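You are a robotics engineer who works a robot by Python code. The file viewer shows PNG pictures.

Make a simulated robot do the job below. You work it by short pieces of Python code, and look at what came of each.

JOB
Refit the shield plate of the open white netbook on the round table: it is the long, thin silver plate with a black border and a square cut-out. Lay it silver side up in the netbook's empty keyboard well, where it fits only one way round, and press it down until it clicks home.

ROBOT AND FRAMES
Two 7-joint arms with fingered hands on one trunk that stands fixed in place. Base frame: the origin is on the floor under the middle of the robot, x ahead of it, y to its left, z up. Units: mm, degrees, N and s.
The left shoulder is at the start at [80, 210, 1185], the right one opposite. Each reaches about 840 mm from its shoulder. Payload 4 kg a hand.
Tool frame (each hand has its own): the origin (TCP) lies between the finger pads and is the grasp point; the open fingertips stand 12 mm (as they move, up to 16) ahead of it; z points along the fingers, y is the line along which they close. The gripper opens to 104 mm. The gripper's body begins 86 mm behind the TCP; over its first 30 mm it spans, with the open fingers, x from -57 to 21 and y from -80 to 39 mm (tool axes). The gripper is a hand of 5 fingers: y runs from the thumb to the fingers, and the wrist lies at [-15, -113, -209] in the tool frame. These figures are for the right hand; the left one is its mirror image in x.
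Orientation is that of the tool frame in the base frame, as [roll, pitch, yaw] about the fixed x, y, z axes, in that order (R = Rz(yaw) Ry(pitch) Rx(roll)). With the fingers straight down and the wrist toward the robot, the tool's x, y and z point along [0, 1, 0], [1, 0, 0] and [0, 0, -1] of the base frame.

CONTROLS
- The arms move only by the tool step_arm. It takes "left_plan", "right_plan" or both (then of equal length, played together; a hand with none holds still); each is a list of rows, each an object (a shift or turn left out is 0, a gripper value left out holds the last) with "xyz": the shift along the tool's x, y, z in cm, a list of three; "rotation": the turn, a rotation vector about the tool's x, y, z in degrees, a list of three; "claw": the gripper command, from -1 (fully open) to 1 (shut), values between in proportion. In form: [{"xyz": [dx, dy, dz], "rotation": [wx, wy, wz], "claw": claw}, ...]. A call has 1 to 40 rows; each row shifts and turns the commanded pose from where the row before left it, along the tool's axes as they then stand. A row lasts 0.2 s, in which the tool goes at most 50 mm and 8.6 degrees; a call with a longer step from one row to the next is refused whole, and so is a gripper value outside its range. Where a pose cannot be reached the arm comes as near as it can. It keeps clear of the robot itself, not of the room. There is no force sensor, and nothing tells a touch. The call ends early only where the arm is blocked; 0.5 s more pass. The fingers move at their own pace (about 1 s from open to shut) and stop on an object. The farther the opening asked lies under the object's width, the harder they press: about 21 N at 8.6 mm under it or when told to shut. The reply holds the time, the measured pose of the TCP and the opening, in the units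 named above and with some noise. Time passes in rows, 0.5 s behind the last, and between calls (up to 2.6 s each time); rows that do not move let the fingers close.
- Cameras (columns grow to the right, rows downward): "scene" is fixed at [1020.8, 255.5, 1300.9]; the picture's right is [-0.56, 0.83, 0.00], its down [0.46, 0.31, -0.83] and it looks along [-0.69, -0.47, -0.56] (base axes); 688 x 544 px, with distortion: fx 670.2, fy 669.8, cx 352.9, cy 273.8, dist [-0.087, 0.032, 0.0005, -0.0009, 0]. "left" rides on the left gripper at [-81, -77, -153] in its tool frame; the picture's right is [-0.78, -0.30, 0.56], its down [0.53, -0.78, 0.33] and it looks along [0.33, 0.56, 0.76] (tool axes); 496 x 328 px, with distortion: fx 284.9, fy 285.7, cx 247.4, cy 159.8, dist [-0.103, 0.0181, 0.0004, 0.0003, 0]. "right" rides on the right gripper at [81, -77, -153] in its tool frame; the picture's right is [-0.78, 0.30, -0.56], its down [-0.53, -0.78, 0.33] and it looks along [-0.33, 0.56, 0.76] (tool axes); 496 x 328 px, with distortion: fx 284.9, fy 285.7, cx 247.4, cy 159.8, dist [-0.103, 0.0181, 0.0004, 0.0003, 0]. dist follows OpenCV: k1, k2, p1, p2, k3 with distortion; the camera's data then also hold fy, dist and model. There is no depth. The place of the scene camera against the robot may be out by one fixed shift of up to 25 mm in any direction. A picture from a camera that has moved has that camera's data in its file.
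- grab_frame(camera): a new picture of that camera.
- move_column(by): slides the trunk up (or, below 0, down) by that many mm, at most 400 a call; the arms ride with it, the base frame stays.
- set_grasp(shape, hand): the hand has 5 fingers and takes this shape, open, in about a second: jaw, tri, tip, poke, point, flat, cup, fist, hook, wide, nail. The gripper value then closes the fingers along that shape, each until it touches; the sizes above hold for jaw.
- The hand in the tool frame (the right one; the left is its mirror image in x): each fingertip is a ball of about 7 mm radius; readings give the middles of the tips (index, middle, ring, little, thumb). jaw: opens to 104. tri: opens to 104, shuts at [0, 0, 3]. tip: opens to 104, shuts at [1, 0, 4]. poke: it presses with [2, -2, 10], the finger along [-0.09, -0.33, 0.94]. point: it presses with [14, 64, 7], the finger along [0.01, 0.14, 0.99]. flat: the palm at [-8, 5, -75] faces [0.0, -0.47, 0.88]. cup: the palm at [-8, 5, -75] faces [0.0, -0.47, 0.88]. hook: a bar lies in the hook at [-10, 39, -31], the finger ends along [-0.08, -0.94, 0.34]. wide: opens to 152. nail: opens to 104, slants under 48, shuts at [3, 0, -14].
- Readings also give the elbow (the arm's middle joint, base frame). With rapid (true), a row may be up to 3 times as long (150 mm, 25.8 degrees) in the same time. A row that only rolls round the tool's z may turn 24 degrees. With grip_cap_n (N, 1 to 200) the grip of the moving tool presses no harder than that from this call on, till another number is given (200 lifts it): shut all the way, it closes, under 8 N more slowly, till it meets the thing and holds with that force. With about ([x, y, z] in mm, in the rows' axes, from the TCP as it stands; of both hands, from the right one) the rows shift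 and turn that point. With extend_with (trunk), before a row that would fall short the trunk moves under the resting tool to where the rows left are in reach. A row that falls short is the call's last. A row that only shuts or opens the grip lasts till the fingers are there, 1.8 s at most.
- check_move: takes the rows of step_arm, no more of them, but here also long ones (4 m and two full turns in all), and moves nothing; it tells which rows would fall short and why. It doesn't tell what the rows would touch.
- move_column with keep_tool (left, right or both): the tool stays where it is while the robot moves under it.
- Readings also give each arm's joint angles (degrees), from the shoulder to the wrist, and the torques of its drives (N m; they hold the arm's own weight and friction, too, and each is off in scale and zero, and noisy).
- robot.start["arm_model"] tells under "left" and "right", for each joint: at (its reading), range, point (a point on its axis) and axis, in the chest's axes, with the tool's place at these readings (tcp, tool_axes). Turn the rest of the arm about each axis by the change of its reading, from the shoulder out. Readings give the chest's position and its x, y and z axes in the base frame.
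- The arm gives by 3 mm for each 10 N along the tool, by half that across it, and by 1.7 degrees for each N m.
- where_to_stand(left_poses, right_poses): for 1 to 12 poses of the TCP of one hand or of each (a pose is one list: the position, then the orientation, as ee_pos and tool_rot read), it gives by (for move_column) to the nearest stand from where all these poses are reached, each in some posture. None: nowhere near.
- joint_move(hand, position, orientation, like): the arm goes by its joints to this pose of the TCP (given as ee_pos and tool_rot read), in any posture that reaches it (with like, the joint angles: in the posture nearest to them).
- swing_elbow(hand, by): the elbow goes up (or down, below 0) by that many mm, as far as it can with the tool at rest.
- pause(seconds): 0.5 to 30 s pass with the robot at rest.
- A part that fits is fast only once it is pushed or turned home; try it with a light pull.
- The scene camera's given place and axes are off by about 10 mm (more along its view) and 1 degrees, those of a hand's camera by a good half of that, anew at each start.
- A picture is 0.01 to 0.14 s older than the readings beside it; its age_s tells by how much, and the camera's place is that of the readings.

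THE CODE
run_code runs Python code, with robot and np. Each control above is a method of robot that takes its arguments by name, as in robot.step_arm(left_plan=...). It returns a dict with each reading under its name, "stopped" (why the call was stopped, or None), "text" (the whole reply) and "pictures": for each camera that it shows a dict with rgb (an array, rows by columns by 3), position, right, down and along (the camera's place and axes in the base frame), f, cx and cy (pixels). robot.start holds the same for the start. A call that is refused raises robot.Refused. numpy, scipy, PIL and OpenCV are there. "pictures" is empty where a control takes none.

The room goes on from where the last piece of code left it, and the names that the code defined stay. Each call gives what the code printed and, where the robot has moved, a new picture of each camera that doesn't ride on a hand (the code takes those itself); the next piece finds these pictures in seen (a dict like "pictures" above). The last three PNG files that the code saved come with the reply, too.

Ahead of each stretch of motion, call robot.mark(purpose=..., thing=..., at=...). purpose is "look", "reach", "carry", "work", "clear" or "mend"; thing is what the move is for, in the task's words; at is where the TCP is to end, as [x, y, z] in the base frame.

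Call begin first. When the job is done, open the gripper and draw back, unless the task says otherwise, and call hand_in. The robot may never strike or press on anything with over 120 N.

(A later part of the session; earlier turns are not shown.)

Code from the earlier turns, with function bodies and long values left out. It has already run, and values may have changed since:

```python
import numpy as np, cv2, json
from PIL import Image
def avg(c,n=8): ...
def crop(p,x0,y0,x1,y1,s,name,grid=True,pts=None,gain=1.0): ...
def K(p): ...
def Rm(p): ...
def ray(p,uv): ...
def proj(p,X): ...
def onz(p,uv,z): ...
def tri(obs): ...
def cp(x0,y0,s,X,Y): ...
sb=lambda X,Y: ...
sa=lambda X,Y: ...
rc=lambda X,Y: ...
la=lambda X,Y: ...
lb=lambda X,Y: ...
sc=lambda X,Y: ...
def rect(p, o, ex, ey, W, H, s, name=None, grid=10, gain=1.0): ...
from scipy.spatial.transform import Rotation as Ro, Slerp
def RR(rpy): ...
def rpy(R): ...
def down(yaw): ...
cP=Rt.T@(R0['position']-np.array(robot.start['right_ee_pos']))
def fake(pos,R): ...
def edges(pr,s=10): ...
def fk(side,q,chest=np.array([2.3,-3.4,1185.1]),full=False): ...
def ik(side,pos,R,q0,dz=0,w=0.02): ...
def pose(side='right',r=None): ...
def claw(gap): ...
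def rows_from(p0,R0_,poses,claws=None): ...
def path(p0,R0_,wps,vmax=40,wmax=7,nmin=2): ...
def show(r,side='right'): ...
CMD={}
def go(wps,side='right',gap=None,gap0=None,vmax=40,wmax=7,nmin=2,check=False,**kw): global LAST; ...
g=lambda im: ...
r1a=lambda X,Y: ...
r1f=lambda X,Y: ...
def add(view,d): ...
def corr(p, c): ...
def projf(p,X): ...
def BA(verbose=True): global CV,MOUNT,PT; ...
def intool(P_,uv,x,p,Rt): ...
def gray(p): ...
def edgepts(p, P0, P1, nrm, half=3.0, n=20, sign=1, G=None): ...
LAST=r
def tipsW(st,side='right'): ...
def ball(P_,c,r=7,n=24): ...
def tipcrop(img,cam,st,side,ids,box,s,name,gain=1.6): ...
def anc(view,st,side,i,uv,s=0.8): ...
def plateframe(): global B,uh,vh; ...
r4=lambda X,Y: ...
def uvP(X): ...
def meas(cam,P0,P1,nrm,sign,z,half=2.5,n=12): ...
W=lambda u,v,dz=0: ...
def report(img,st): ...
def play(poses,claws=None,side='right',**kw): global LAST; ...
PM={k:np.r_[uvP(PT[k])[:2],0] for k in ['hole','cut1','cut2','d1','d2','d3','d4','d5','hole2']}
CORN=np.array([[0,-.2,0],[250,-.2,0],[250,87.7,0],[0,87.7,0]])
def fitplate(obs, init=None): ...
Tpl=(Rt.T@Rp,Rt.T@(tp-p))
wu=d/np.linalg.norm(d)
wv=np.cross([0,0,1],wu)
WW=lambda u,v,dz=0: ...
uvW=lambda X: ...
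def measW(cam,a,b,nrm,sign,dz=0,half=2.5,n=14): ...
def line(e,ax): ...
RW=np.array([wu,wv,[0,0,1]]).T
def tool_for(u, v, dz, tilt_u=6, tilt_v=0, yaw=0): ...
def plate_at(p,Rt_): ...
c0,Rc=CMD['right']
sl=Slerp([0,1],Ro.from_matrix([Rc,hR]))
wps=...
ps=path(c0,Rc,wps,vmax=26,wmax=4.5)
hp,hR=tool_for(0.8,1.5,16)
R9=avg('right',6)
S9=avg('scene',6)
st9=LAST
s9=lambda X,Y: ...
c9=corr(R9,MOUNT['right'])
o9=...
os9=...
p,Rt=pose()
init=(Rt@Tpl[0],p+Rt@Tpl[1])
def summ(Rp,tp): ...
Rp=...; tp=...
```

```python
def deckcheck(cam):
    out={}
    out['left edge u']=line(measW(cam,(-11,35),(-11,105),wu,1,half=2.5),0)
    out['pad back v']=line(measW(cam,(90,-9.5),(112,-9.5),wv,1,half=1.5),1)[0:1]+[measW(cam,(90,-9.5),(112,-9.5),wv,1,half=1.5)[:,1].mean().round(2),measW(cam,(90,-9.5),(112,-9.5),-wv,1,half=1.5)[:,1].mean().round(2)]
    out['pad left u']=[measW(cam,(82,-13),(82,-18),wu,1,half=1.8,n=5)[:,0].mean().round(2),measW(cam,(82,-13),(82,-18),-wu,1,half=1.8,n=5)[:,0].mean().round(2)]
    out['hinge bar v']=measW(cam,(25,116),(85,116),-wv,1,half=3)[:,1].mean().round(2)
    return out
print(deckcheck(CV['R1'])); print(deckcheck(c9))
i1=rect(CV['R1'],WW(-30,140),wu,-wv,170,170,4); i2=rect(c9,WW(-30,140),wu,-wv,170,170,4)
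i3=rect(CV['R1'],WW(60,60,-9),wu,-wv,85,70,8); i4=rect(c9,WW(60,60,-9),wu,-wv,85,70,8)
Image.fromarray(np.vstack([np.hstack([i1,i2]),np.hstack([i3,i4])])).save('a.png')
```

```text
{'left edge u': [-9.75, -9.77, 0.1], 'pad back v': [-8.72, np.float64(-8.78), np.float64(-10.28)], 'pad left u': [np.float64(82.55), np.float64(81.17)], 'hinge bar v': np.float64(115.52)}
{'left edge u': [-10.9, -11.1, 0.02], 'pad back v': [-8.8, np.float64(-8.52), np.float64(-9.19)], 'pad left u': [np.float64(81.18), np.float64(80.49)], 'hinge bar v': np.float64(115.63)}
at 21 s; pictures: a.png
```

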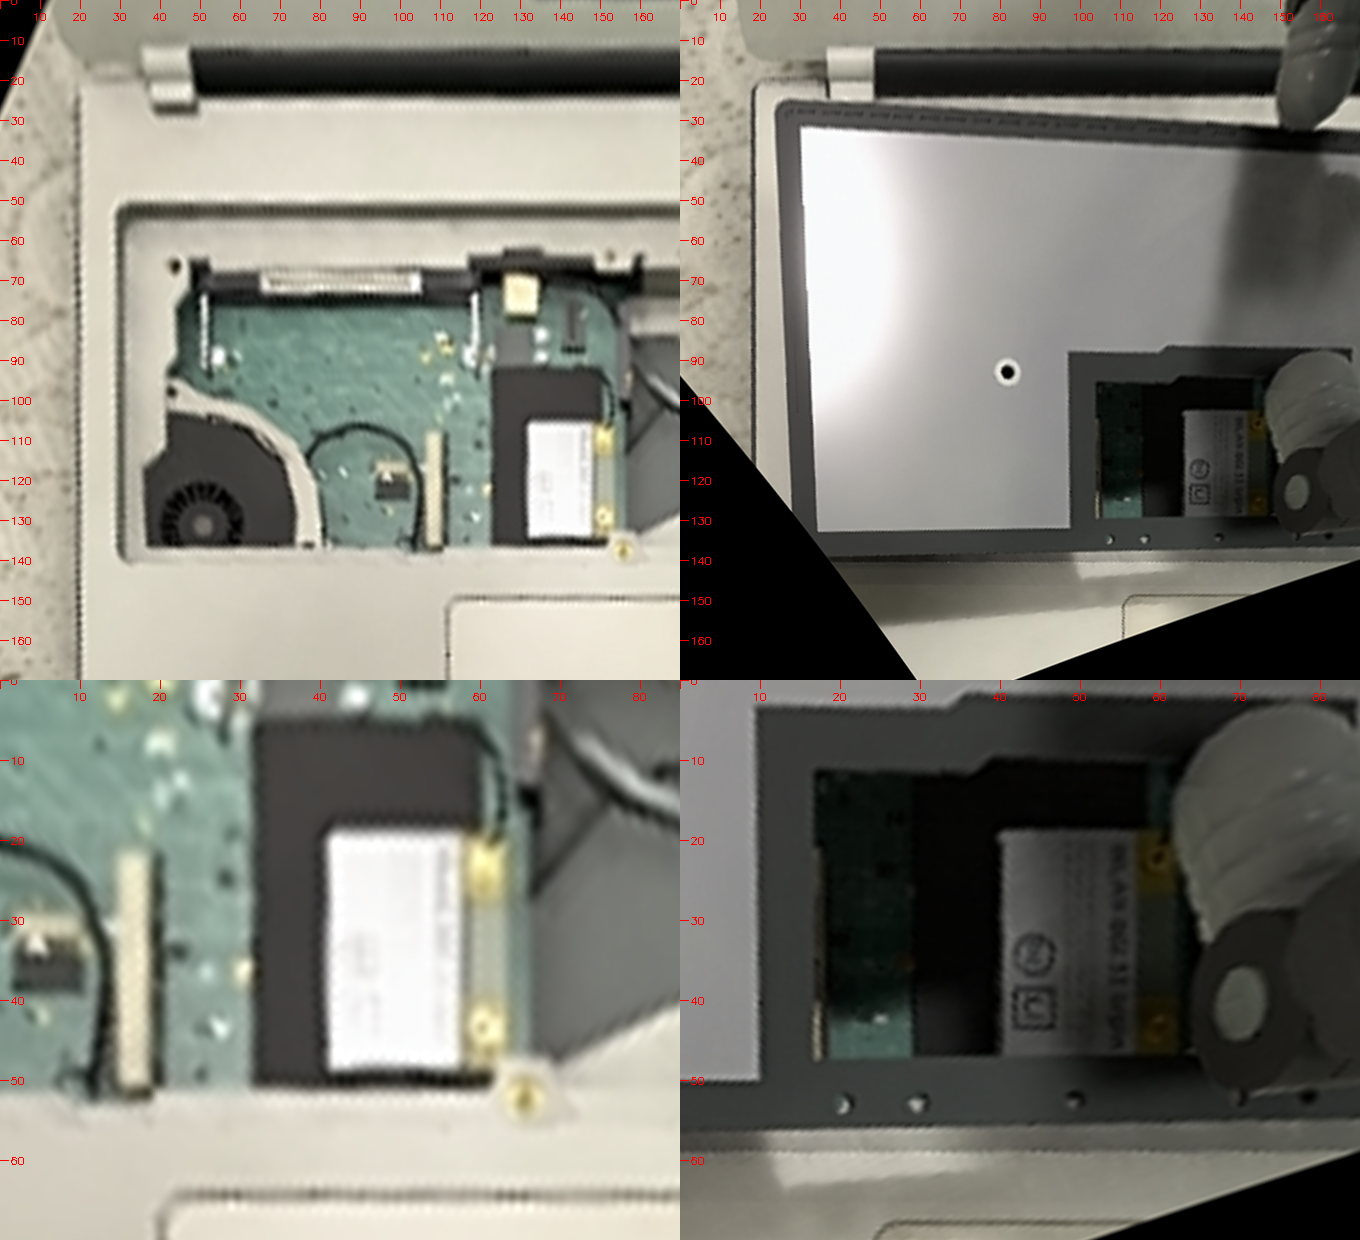

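```python
def shifted(cam,d): q=dict(cam); q['position']=cam['position']+d; return q
DEL=0.9*wu-0.3*wv
Rp,tp=fitplate([(shifted(c9,DEL),o9),(CV['S0'],os9)],init); summ(Rp,tp)
p,Rt=pose(); Tcur=(Rt.T@Rp,Rt.T@(tp-p))   # includes the offset
def slipped(T,ang):
    ax=np.array([109,0,-0.5]); Ry=Ro.from_euler('y',ang,degrees=True).as_matrix()
    return T[0]@Ry, T[1]+T[0]@(ax-Ry@ax)
Tpl=slipped(Tcur,-5.4)
fp,fR=tool_for(0.8,0.2,-3.4,tilt_u=5.5); print(fp,rpy(fR))
c0,Rc=CMD['right']; ep=p-c0; eR=Rt@Rc.T; print('err',ep,Ro.from_matrix(eR).as_rotvec(degrees=True))
def cornersW(p,R,T): return np.array([uvW(x) for x in CORN@(R@T[0]).T+p+R@T[1]]).round(1).tolist()
v1=fp-2*wu+2*wv+[0,0,19]; v2=fp-2*wu+2*wv+[0,0,7]
print(cornersW(v1,fR,Tcur)); print(cornersW(v2,fR,Tcur)); print(cornersW(v2,fR,slipped(Tcur,-2.6)))
robot.mark(purpose='carry',thing='shield plate',at=v2.tolist())
r=go([(v1-ep,eR.T@fR),(v2-ep,eR.T@fR)],vmax=3.5,wmax=1.0)
R10=avg('right',6); S10=avg('scene',6); st10=LAST
crop(R10,0,0,496,328,3,'a.png',gain=1.2)
crop(S10,40,190,300,380,5,'b.png')
```

```text
res [ 0.2  0.1  0.2 -0.3 -0.3 -0.2 -0.2  0.8 -0.2  0.6  0.4 -0.3  0.6 -0.8  0.2 -0.7 -0.1  1.1 -0.1  0.4 -0.3 -0.4  0.1  0.1  0.6 -0.1  0.2  0.2 -0.2
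  0.1  0.6 -0.2  0.  -0.5  0.1  0.2 -0.6  0.3  0.3  0. ]
corners B A D C in well [[4.9, -4.0, 26.5], [253.6, 5.3, 2.9], [251.0, 92.9, 9.7], [2.3, 83.6, 33.3]] angles [4.5 5.4 2.1]
[ 591.2 -350.7  773.1] [174.4   5.4  90. ]
err [-0.5  0.5 -0. ] [-0.1  0.3  0.2]
[[-0.7, 1.0, 25.8], [248.2, 3.3, 2.4], [248.2, 90.8, 10.8], [-0.7, 88.5, 34.2]]
[[-0.7, 1.0, 13.8], [248.2, 3.3, -9.6], [248.2, 90.8, -1.2], [-0.7, 88.5, 22.2]]
[[-1.0, 1.5, 8.9], [248.7, 2.7, -3.3], [248.7, 90.2, 5.1], [-1.0, 89.0, 17.3]]
None t 23.1 
 ee_pos: [591.9, -348.6, 779.9] 
 tool_rot: [174.2, 5.5, 90.0] 
 finger_gap: 46.0 
 fingertips: [[1.2, 32.1, -13.5], [-8.5, -3.4, -58.9], [-24.7, -4.1, -65.2], [-37.1, -5.3, -69.7], [0.8, -30.2, -13.3]] 
 joint angles: [46.3, 41.5, -39.7, 87.5, 24.3, -75.4, -2.4] 
 joint torques: [-0.53, 11.27, 1.66, 5.4, -0.03, 0.84, 0.1] 
 elbow: [195.8, -353.8, 819.7] 
 chest [2.4, -0.4, 1056.3]
at 23 s; pictures: scene, a.png, b.png
```

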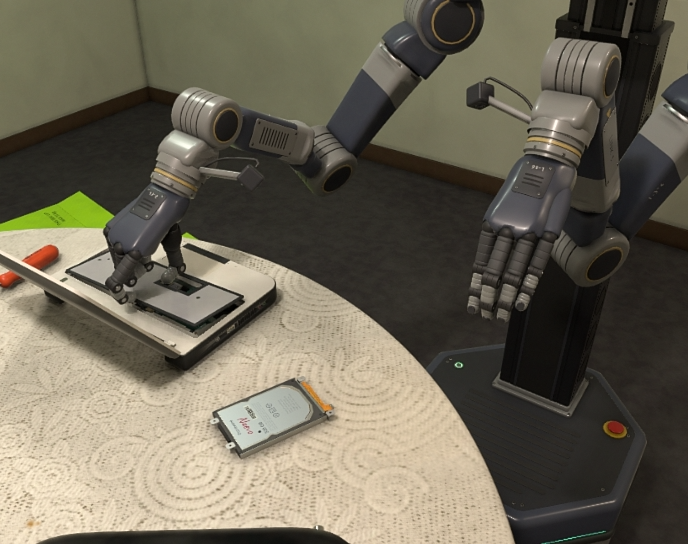

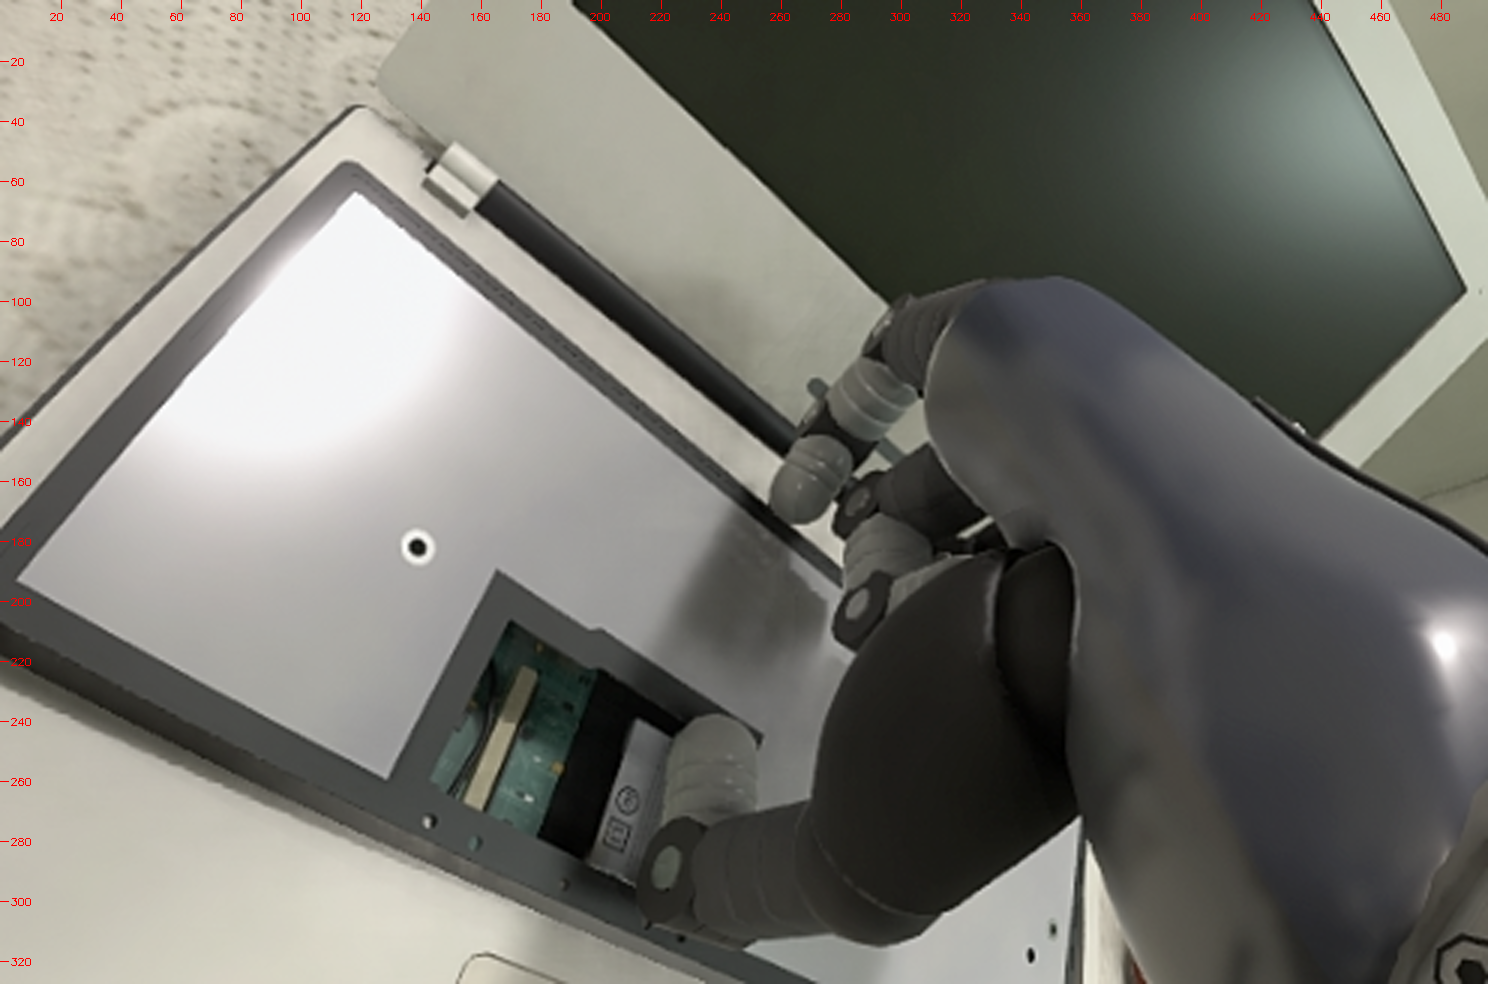

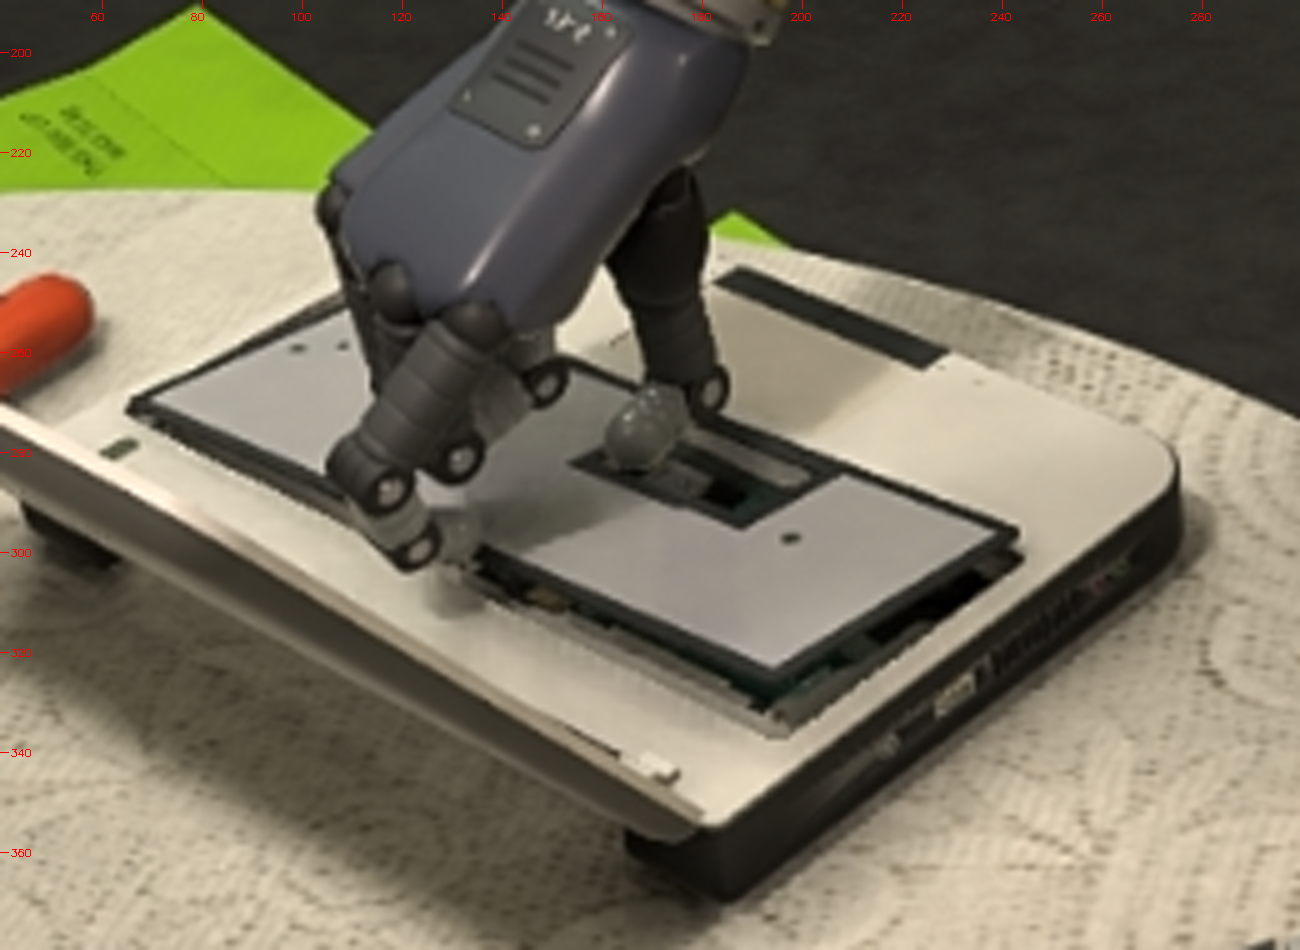

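```python
c10=corr(R10,MOUNT['right']); print(deckcheck(c10))
o10={'hole':r1f(417.5,547),'cut2':r1f(497,569),'Ci':r1f(356,191),'Bi':r1f(16,580),'cutL':r1f(387,779),'d1':r1f(429.5,821),'d2':r1f(475,843.5),'d3':r1f(565,884.5),'hole2':r1f(1031,955),'hole3':r1f(1053,929.5),'cut1':r1f(764,735)}
os10={'hole':s9(791,538),'hole2':s9(343,346),'hole3':s9(298,348),'Bi':s9(999,534),'Ci':s9(775,668),'Di':s9(145,402),'cut2':s9(742,529),'cut1':s9(566,463),'cutL':s9(841,476)}
Rp,tp=fitplate([(shifted(c10,DEL),o10),(CV['S0'],os10)],(Rp,tp)); summ(Rp,tp)
p,Rt=pose(); print('in tool',rpy(Rt.T@Rp),Rt.T@(tp-p)); print('tips in well',[uvW(t+DEL) for t in tipsW(st10)[[0,4]]]); print('err',p-CMD['right'][0])
```

```text
{'left edge u': [-9.63, -9.64, 0.02], 'pad back v': [-8.48, np.float64(-8.59), np.float64(-9.31)], 'pad left u': [np.float64(82.79), np.float64(82.35)], 'hinge bar v': np.float64(115.95)}
res [-0.2  0.  -0.2 -0.1 -0.8  0.2 -0.1  0.5 -0.1  0.6  0.3 -0.3  0.2 -0.6 -0.5 -0.7 -0.4  0.6 -0.3  0.2 -0.6 -0.5 -0.7 -0.3  0.1 -0.6 -0.4 -0.2 -1.2
 -0.7 -0.8 -0.7  0.  -1.  -0.8  0.  -0.8 -0.1 -0.2 -0.8]
corners B A D C in well [[-0.0, 1.2, 9.5], [249.7, 1.9, -3.0], [249.8, 89.4, 5.3], [0.2, 88.7, 17.8]] angles [5.4 2.9 0.2]
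in tool [ 179.6   -8.4 -179.5] [108.  -59.3 -24.7]
tips in well [array([107.7,  92.7,  17.9]), array([108.5,  30.7,  11.4])]
err [-1.8  0.6 -0.2]
at 23 s; pictures: none, as the robot has not moved
```

```python
def getDEL(cam):
    d=deckcheck(cam); du=((-9.76-np.mean(d['left edge u'][:2]))+(81.86-np.mean(d['pad left u'])))/2; dv=((115.52-d['hinge bar v'])+(-9.5-np.mean(d['pad back v'][1:])))/2
    print('DEL',round(du,2),round(dv,2)); return du*wu+dv*wv
DEL=getDEL(c10)
Rp,tp=fitplate([(shifted(c10,DEL),o10),(CV['S0'],os10)],(Rp,tp)); summ(Rp,tp)
c0,Rc=CMD['right']
du=0.9-uvW(tp)[0]; print(du)
lat=du*wu-1.0*wv
robot.mark(purpose='carry',thing='shield plate',at=(c0+lat-[0,0,6.6]).tolist())
r=play([(c0+lat*a-[0,0,z],Rc) for a,z in [(.5,.7),(1,1.8),(1,3.4),(1,5),(1,6),(1,6.6)]])
R11=avg('right',6); S11=avg('scene',6); st11=LAST
crop(R11,0,0,496,328,3,'a.png',gain=1.2)
crop(S11,40,190,300,380,5,'b.png')
```

```text
DEL -0.42 -0.49
res [-0.   0.   0.1 -0.1 -0.5  0.1  0.3  0.7  0.1  0.6  0.5 -0.4  0.3 -0.7 -0.4 -0.8 -0.2  0.5 -0.2 -0.  -0.4 -0.6  0.   0.   0.6 -0.4  0.2 -0.1 -0.3
 -0.4  0.  -0.6  0.6 -0.9 -0.   0.2 -0.1  0.1  0.6 -0.5]
corners B A D C in well [[-1.2, 1.0, 9.3], [248.5, 1.9, -3.1], [248.6, 89.3, 5.6], [-1.1, 88.5, 18.0]] angles [5.7 2.8 0.2]
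2.1202731705708415
None t 25.5 
 ee_pos: [591.9, -349.1, 773.1] 
 tool_rot: [174.2, 5.5, 90.0] 
 finger_gap: 7.3 
 fingertips: [[3.6, 8.5, -12.4], [-8.5, -4.4, -46.7], [-24.9, -6.9, -55.1], [-35.6, -8.6, -61.3], [1.9, -14.2, -14.6]] 
 joint angles: [46.5, 40.7, -39.8, 87.2, 24.0, -74.5, -2.9] 
 joint torques: [-0.71, 11.87, 1.64, 5.34, 0.07, 0.9, 0.02] 
 elbow: [196.9, -353.5, 818.7] 
 chest [2.3, -0.3, 1056.3]
at 26 s; pictures: scene, a.png, b.png
```

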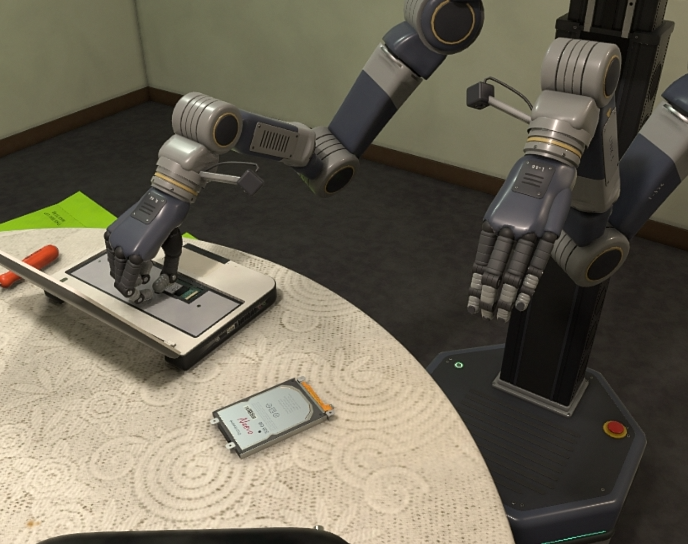

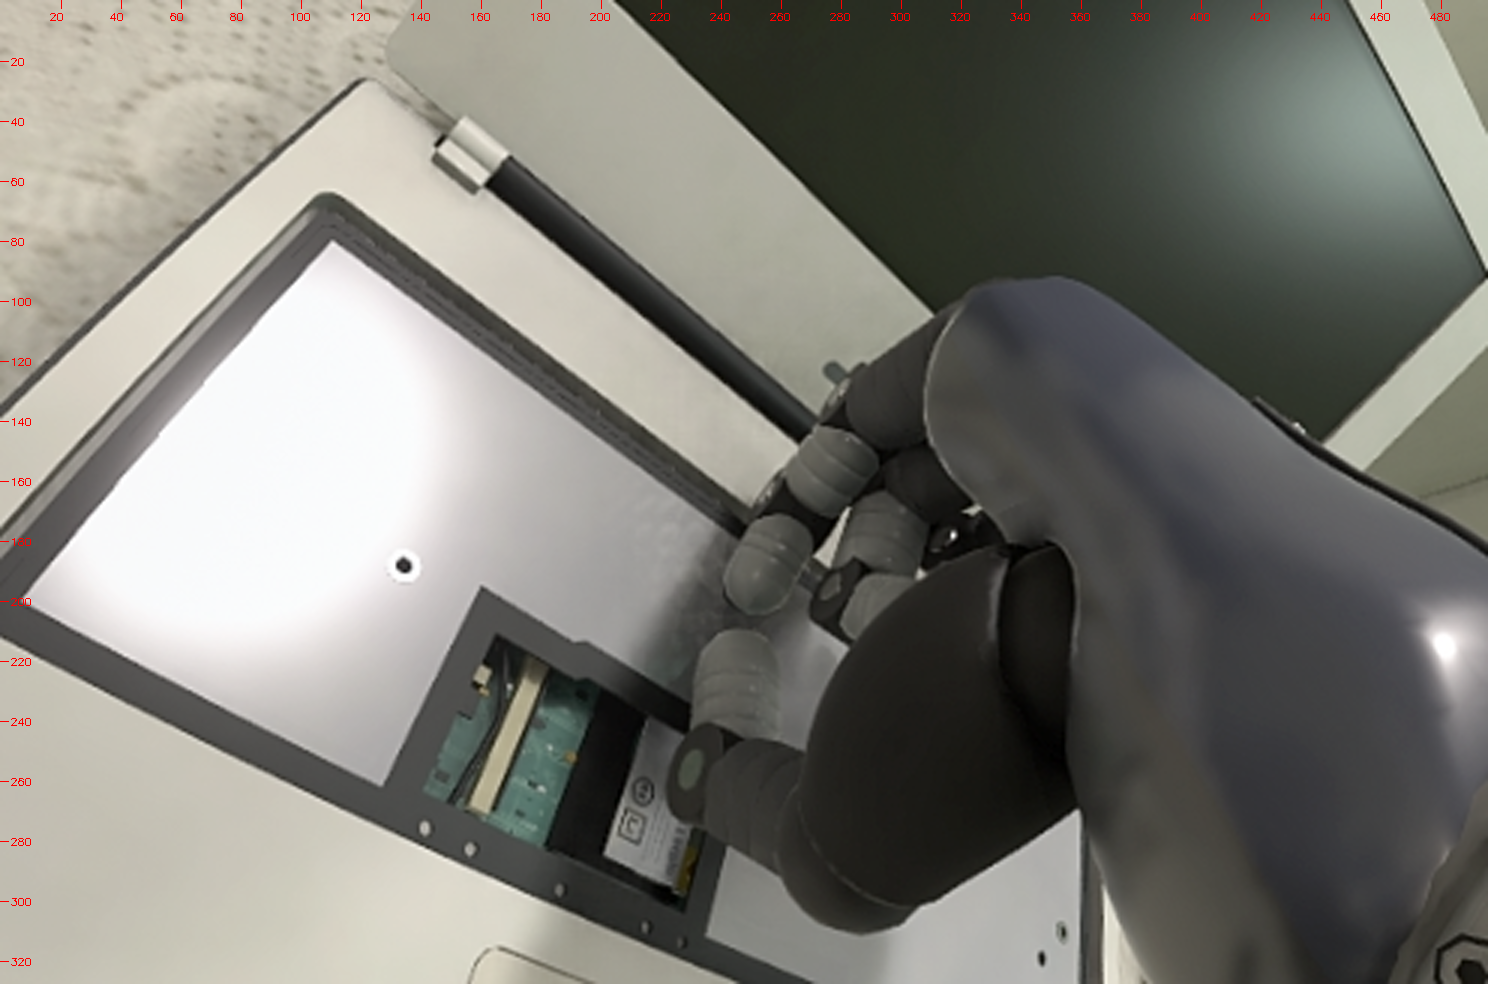

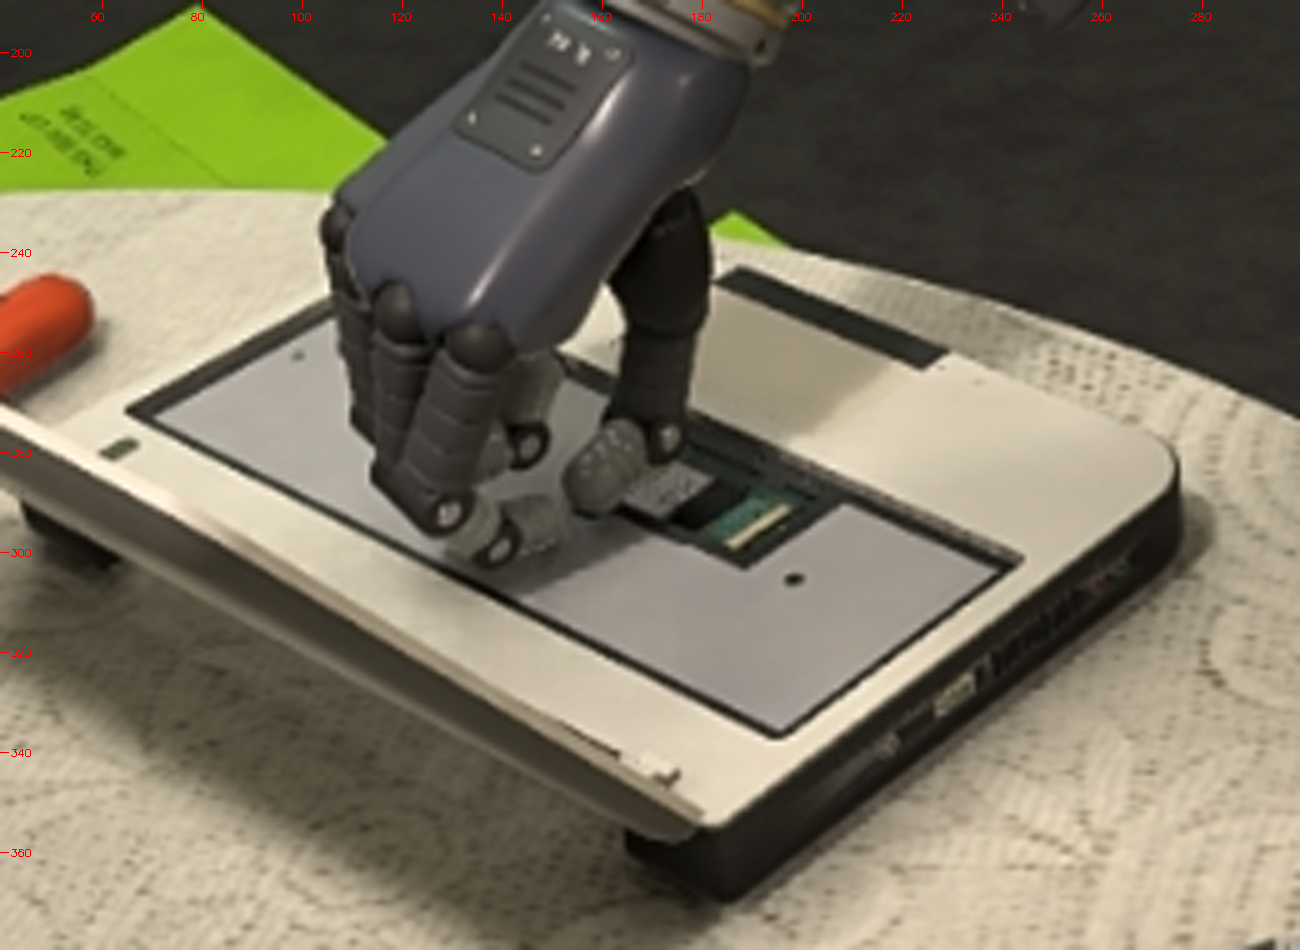

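```python
c11=corr(R11,MOUNT['right']); DEL=getDEL(c11)
o11={'hole':r1f(403.5,565),'cut2':r1f(481,586),'Ci':r1f(332,240),'Bi':r1f(20,597),'cutL':r1f(382,785),'d1':r1f(425,828),'d2':r1f(470,849),'d3':r1f(559.5,890),'d4':r1f(645,927),'d5':r1f(682,942),'hole2':r1f(1042,958),'hole3':r1f(1063,932)}
os11={'hole':s9(794,579),'hole3':s9(298,356),'Bi':s9(999,573),'cut2':s9(745,569),'cutL':s9(843,504),'Di':s9(150,414)}
Rp,tp=fitplate([(shifted(c11,DEL),o11),(CV['S0'],os11)],(Rp,tp)); summ(Rp,tp)
print('tips in well',[uvW(t+DEL) for t in tipsW(st11)]); print('err',pose()[0]-CMD['right'][0])
i1=rect(shifted(c11,DEL),WW(-15,105,-3),wu,-wv,280,120,5,gain=1.5); i2=rect(dict(CV['S0'],rgb=S11['rgb']),WW(-15,105,-3),wu,-wv,280,120,5,gain=1.5)
Image.fromarray(np.vstack([i1,i2])).save('a.png')
crop(R11,60,50,190,150,10,'b.png',gain=1.6)
```

```text
DEL -0.86 0.51
res [-0.1 -0.1  0.2 -0.6 -0.  -0.9 -0.4  1.6 -0.3  1.4  0.1 -0.2  0.3 -0.2  0.3 -0.5  0.6 -0.4  0.3 -0.3  0.1  1.1  0.1  0.7 -0.   0.7  0.5  0.3 -0.3
  0.4 -0.   0.9  0.4  0.4  0.5  0.7]
corners B A D C in well [[0.8, 0.6, -5.0], [250.8, 0.4, -3.8], [250.9, 88.2, -2.6], [0.9, 88.5, -3.9]] angles [ 0.8 -0.3 -0.1]
tips in well [array([104.3,  70.2,   7.4]), array([113.2,  53.8,  41.2]), array([128.7,  50.4,  50.8]), array([138.8,  48.1,  57.8]), array([105.9,  47.3,   7.4])]
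err [-0.8  2.2 -0.4]
at 26 s; pictures: a.png, b.png
```

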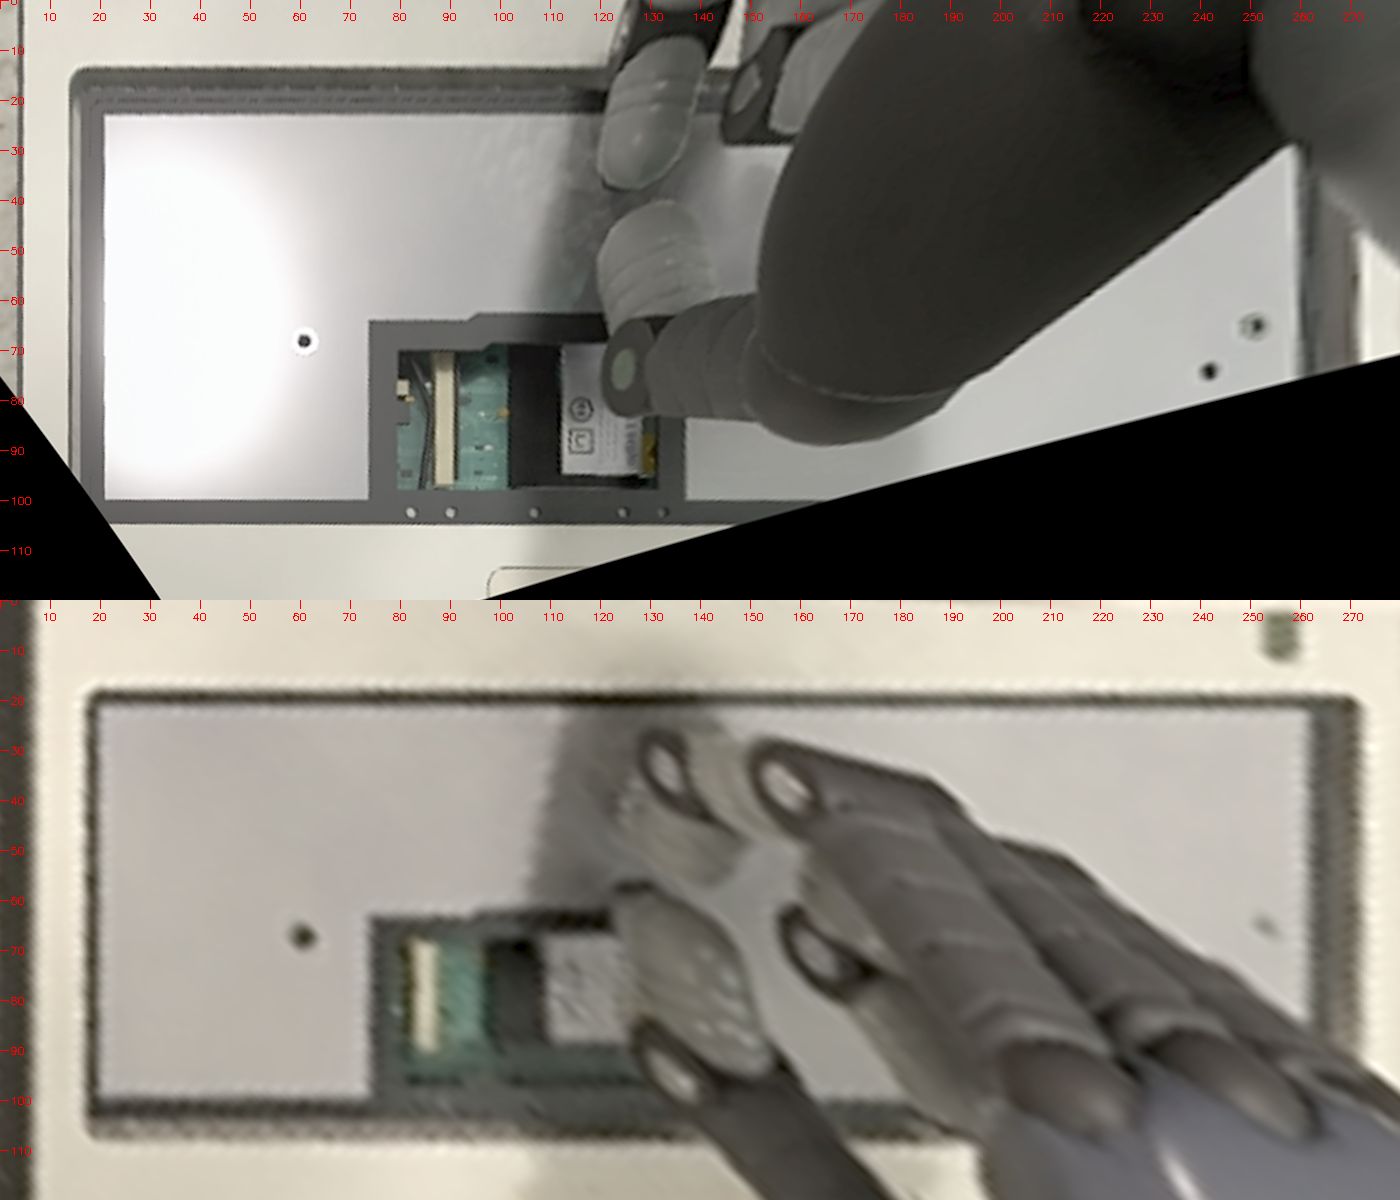

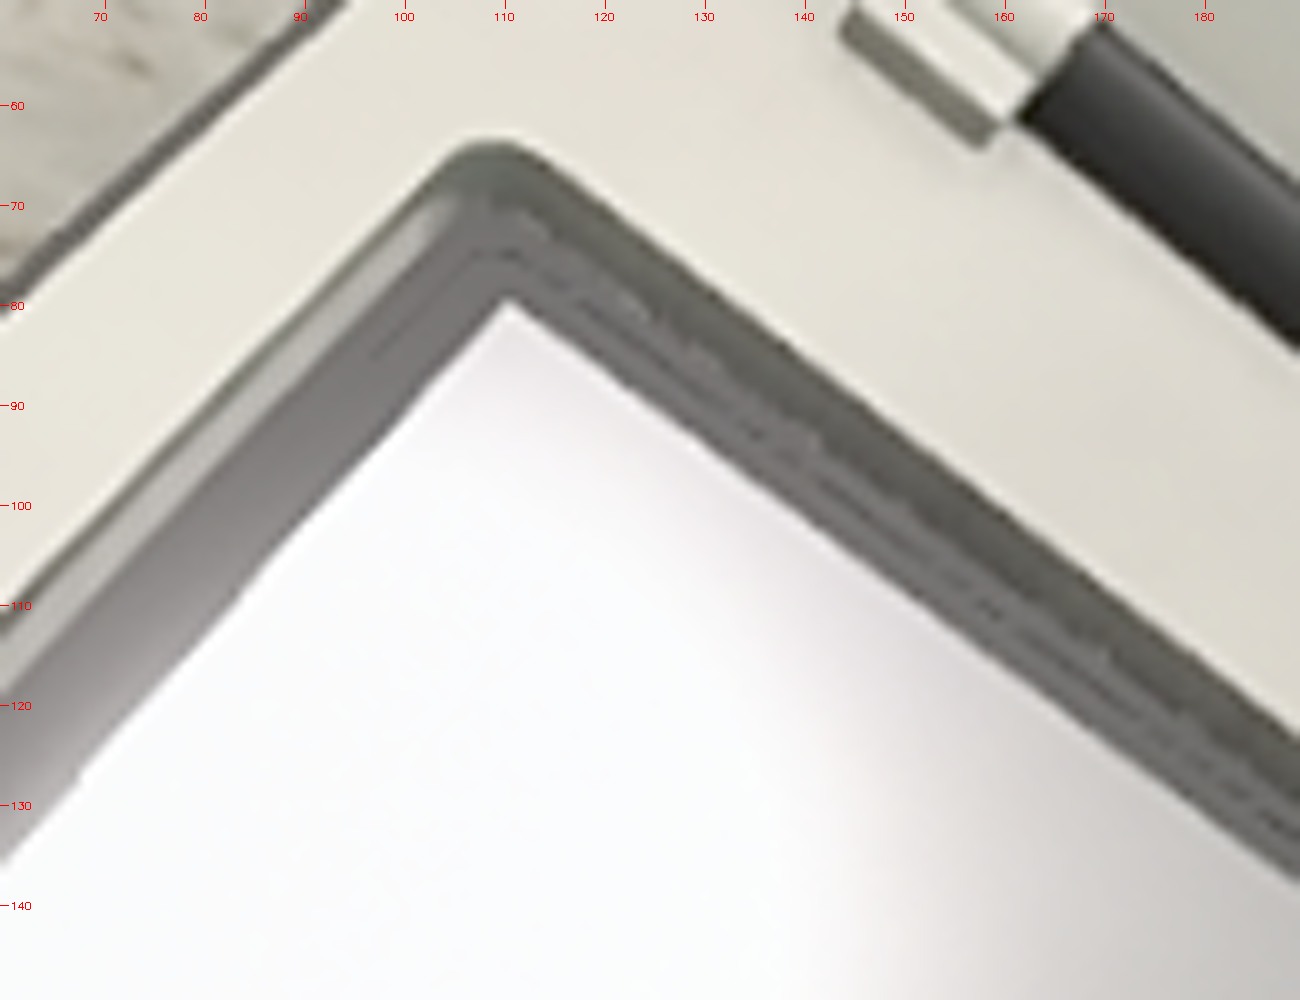

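```python
Rpress=RR([171,5,90.3]); PK=np.array([2,-2,10.])
def poke_at(u,v,dz): return WW(u,v,dz)-Rpress@PK
a=poke_at(127,48,8); print(a)
c0,Rc=CMD['right']
robot.mark(purpose='reach',thing='shield plate',at=a.tolist())
r=go([((c0+a)/2+[0,3,4],Rc),(a,Rpress)],vmax=12,wmax=3)
r=robot.set_grasp(shape='poke',hand='right'); LAST=r; show(r)
R12=avg('right',10); S12=avg('scene',24); st12=LAST
print('tips in well',[uvW(t) for t in tipsW(st12)]); print('err',pose()[0]-CMD['right'][0])
crop(R12,0,0,496,328,3,'a.png',gain=1.2)
crop(S12,40,190,300,380,5,'b.png')
```

```text
[ 577.9 -367.2  796.9]
None t 27.1 
 ee_pos: [577.6, -367.0, 798.6] 
 tool_rot: [171.0, 5.1, 90.5] 
 finger_gap: 0.0 
 fingertips: [[4.0, 2.6, -13.4], [-8.3, -3.6, -54.8], [-25.1, -6.9, -62.8], [-36.0, -6.8, -68.1], [2.3, -7.0, -15.0]] 
 joint angles: [50.4, 39.7, -37.9, 92.0, 27.1, -75.7, -6.8] 
 joint torques: [-1.22, 11.45, 1.26, 5.33, 0.06, 0.83, 0.09] 
 elbow: [183.9, -356.2, 815.7] 
 chest [2.3, -0.4, 1056.3]
None t 28.7 
 ee_pos: [577.6, -366.7, 798.2] 
 tool_rot: [171.0, 5.2, 90.5] 
 finger_gap: 0.0 
 fingertips: [[1.4, 4.2, 3.9], [-8.7, -3.5, -42.0], [-25.0, -7.3, -49.2], [-38.6, -7.5, -56.2], [10.3, 0.2, -36.9]] 
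 joint angles: [50.4, 39.6, -37.9, 91.9, 27.1, -75.7, -6.8] 
 joint torques: [-0.66, 11.59, 1.55, 5.38, 0.04, 0.84, 0.03] 
 elbow: [183.9, -356.2, 815.7] 
 chest [2.2, -0.4, 1056.3]
tips in well [array([126.4,  52.8,  16.4]), array([132.6,  38.1,  61.2]), array([148.2,  33.3,  69.2]), array([161.2,  32. ,  77.3]), array([114. ,  42.4,  55.1])]
err [-0.3  0.5  1.3]
at 29 s; pictures: scene, a.png, b.png
```

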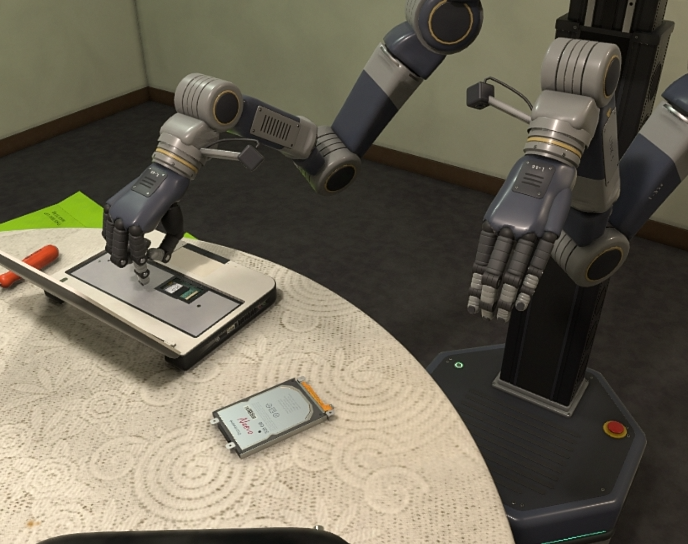

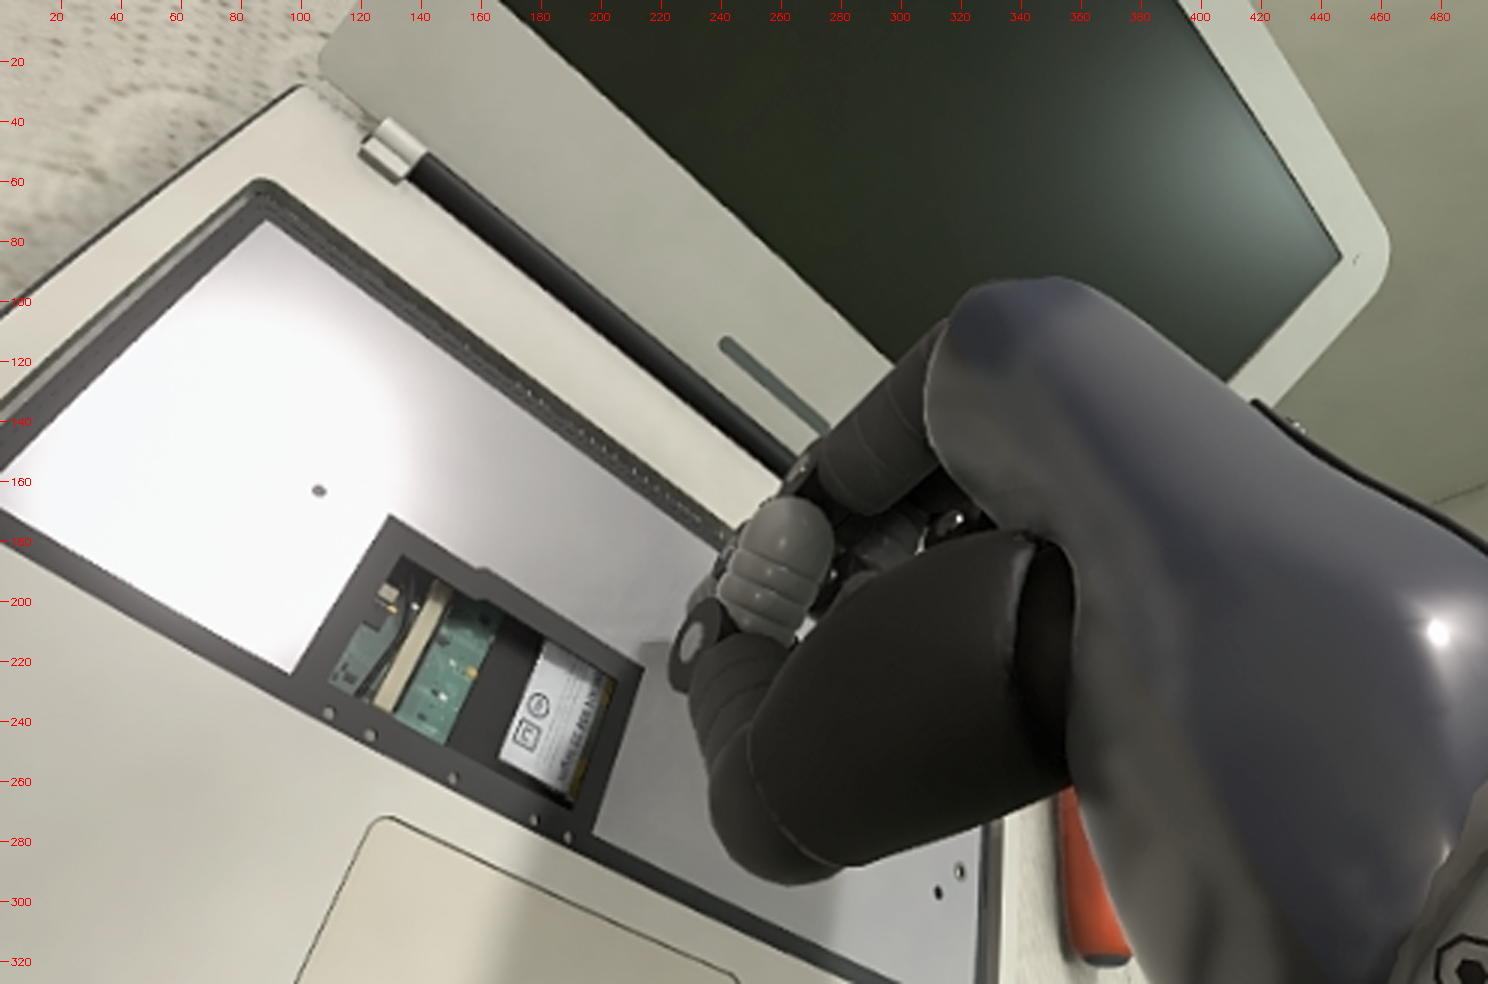

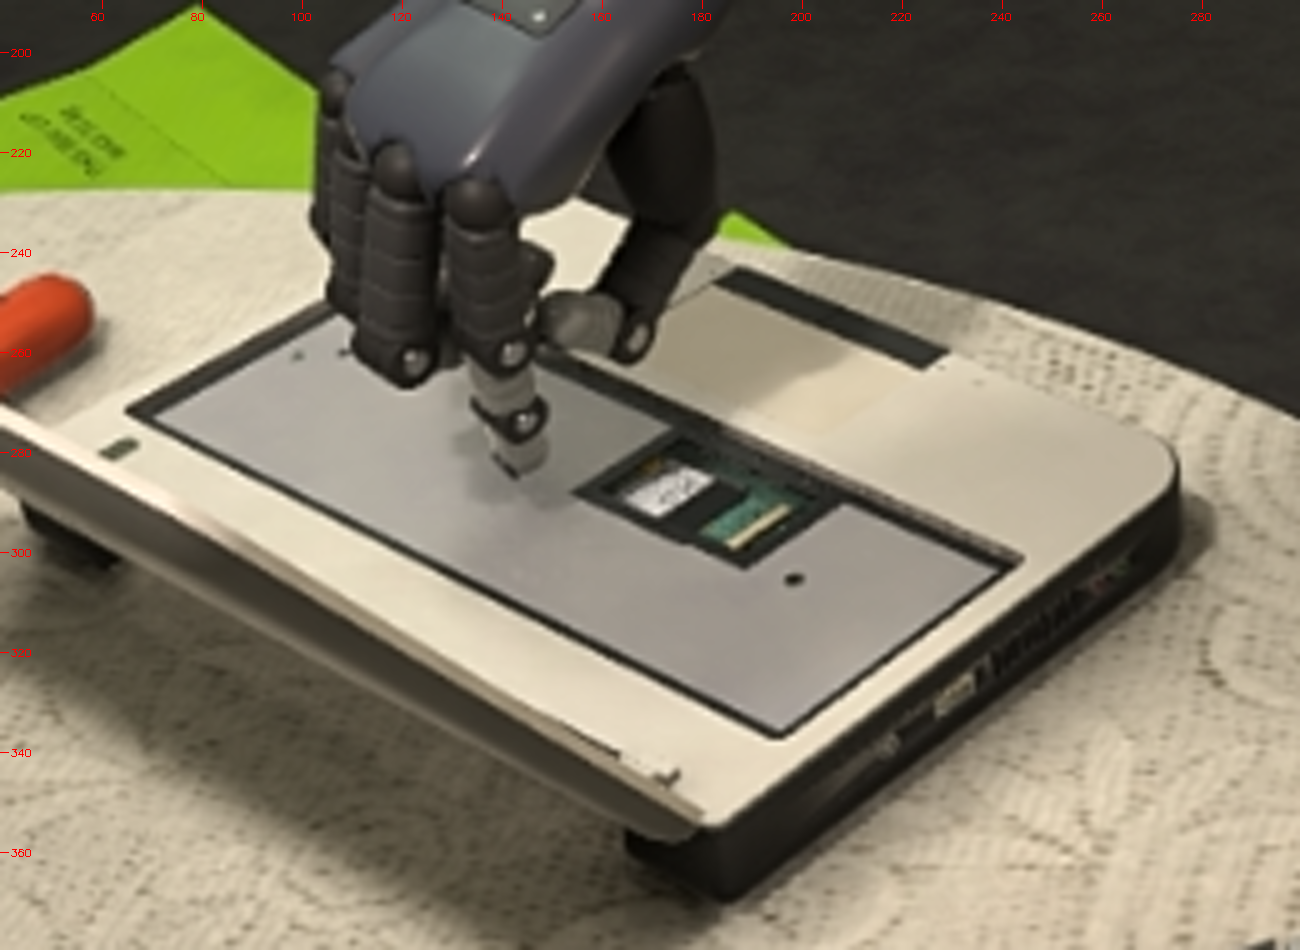

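```python
c0,Rc=CMD['right']; P12=pose()[0]; tq0=np.array(LAST['right_joint torques'])
lat=-6*wv
robot.mark(purpose='work',thing='shield plate',at=(c0+lat-[0,0,20]).tolist())
r=play([(c0+lat*a-[0,0,z],Rc) for a,z in [(.3,2.5),(.8,7),(1,11),(1,13.5),(1,15.5),(1,17.5),(1,19),(1,20)]],grip_cap_n=200)
st13=LAST
def force(st):
    q=np.array(st['right_joint angles']); p,R=fk('right',q); J=np.array([(fk('right',q+np.eye(7)[i]*0.1)[0]-p)/np.radians(0.1)/1000 for i in range(7)])
    return np.linalg.lstsq(J,-(np.array(st['right_joint torques'])-tq0),rcond=None)[0]
print('tips in well',uvW(tipsW(st13)[0]),'err',pose()[0]-CMD['right'][0],'F',force(st13))
R13=avg('right',6); S13=avg('scene',24)
def edgeshift(Sa,Sb):
    out=[]
    for nme,a,b,n,sg in [('front L',(10,5),(55,5),wv,1),('front R',(170,5),(240,5),wv,1),('right',(246,30),(246,80),-wu,1),('left',(5.6,10),(5.6,80),wu,1),('back L',(10,83),(100,83),-wv,1),('back R',(170,83),(240,83),-wv,1),('cutleft',(59,10),(59,38),-wu,1),('rim front',(10,-.5),(100,-.5),-wv,1)]:
        ax=1 if abs(n@wv)>.5 else 0
        v=[measW(dict(CV['S0'],rgb=S['rgb']),a,b,n,sg,dz=(0 if 'rim' in nme else -3.3),half=2.5,n=20)[:,ax].mean() for S in (Sa,Sb)]
        print(nme,np.round(v[0],2),np.round(v[1],2),'d',round(v[1]-v[0],2))
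edgeshift(S12,S13)
crop(S13,40,190,300,380,5,'b.png')
```

```text
None t 30.8 
 ee_pos: [571.4, -363.7, 785.1] 
 tool_rot: [170.3, 5.3, 90.3] 
 finger_gap: 0.0 
 fingertips: [[2.6, -0.2, 2.9], [-8.8, -2.5, -47.5], [-24.9, -7.5, -54.6], [-36.7, -7.9, -62.8], [6.0, -3.3, -41.1]] 
 joint angles: [51.5, 36.5, -38.3, 92.8, 26.1, -73.4, -8.2] 
 joint torques: [-0.46, 5.08, -0.66, 0.98, -0.17, -0.8, -0.1] 
 elbow: [173.0, -348.8, 804.4] 
 chest [0.9, -0.1, 1055.7]
tips in well [122.2  42.2   3.4] err [-0.5  3.6  8.2] F [ 1.2 -0.3 13.4]
front L 5.3 5.27 d -0.04
code13:18: RuntimeWarning: invalid value encountered in scalar divide
  t=(ts[l:rr+1]*w[l:rr+1]).sum()/w[l:rr+1].sum()
front R nan nan d nan
right 246.97 247.06 d 0.09
left 5.12 5.15 d 0.04
back L 83.59 83.56 d -0.03
back R 83.09 83.07 d -0.02
cutleft 59.04 59.11 d 0.07
rim front -0.56 -0.57 d -0.01
at 31 s; pictures: scene, b.png
```

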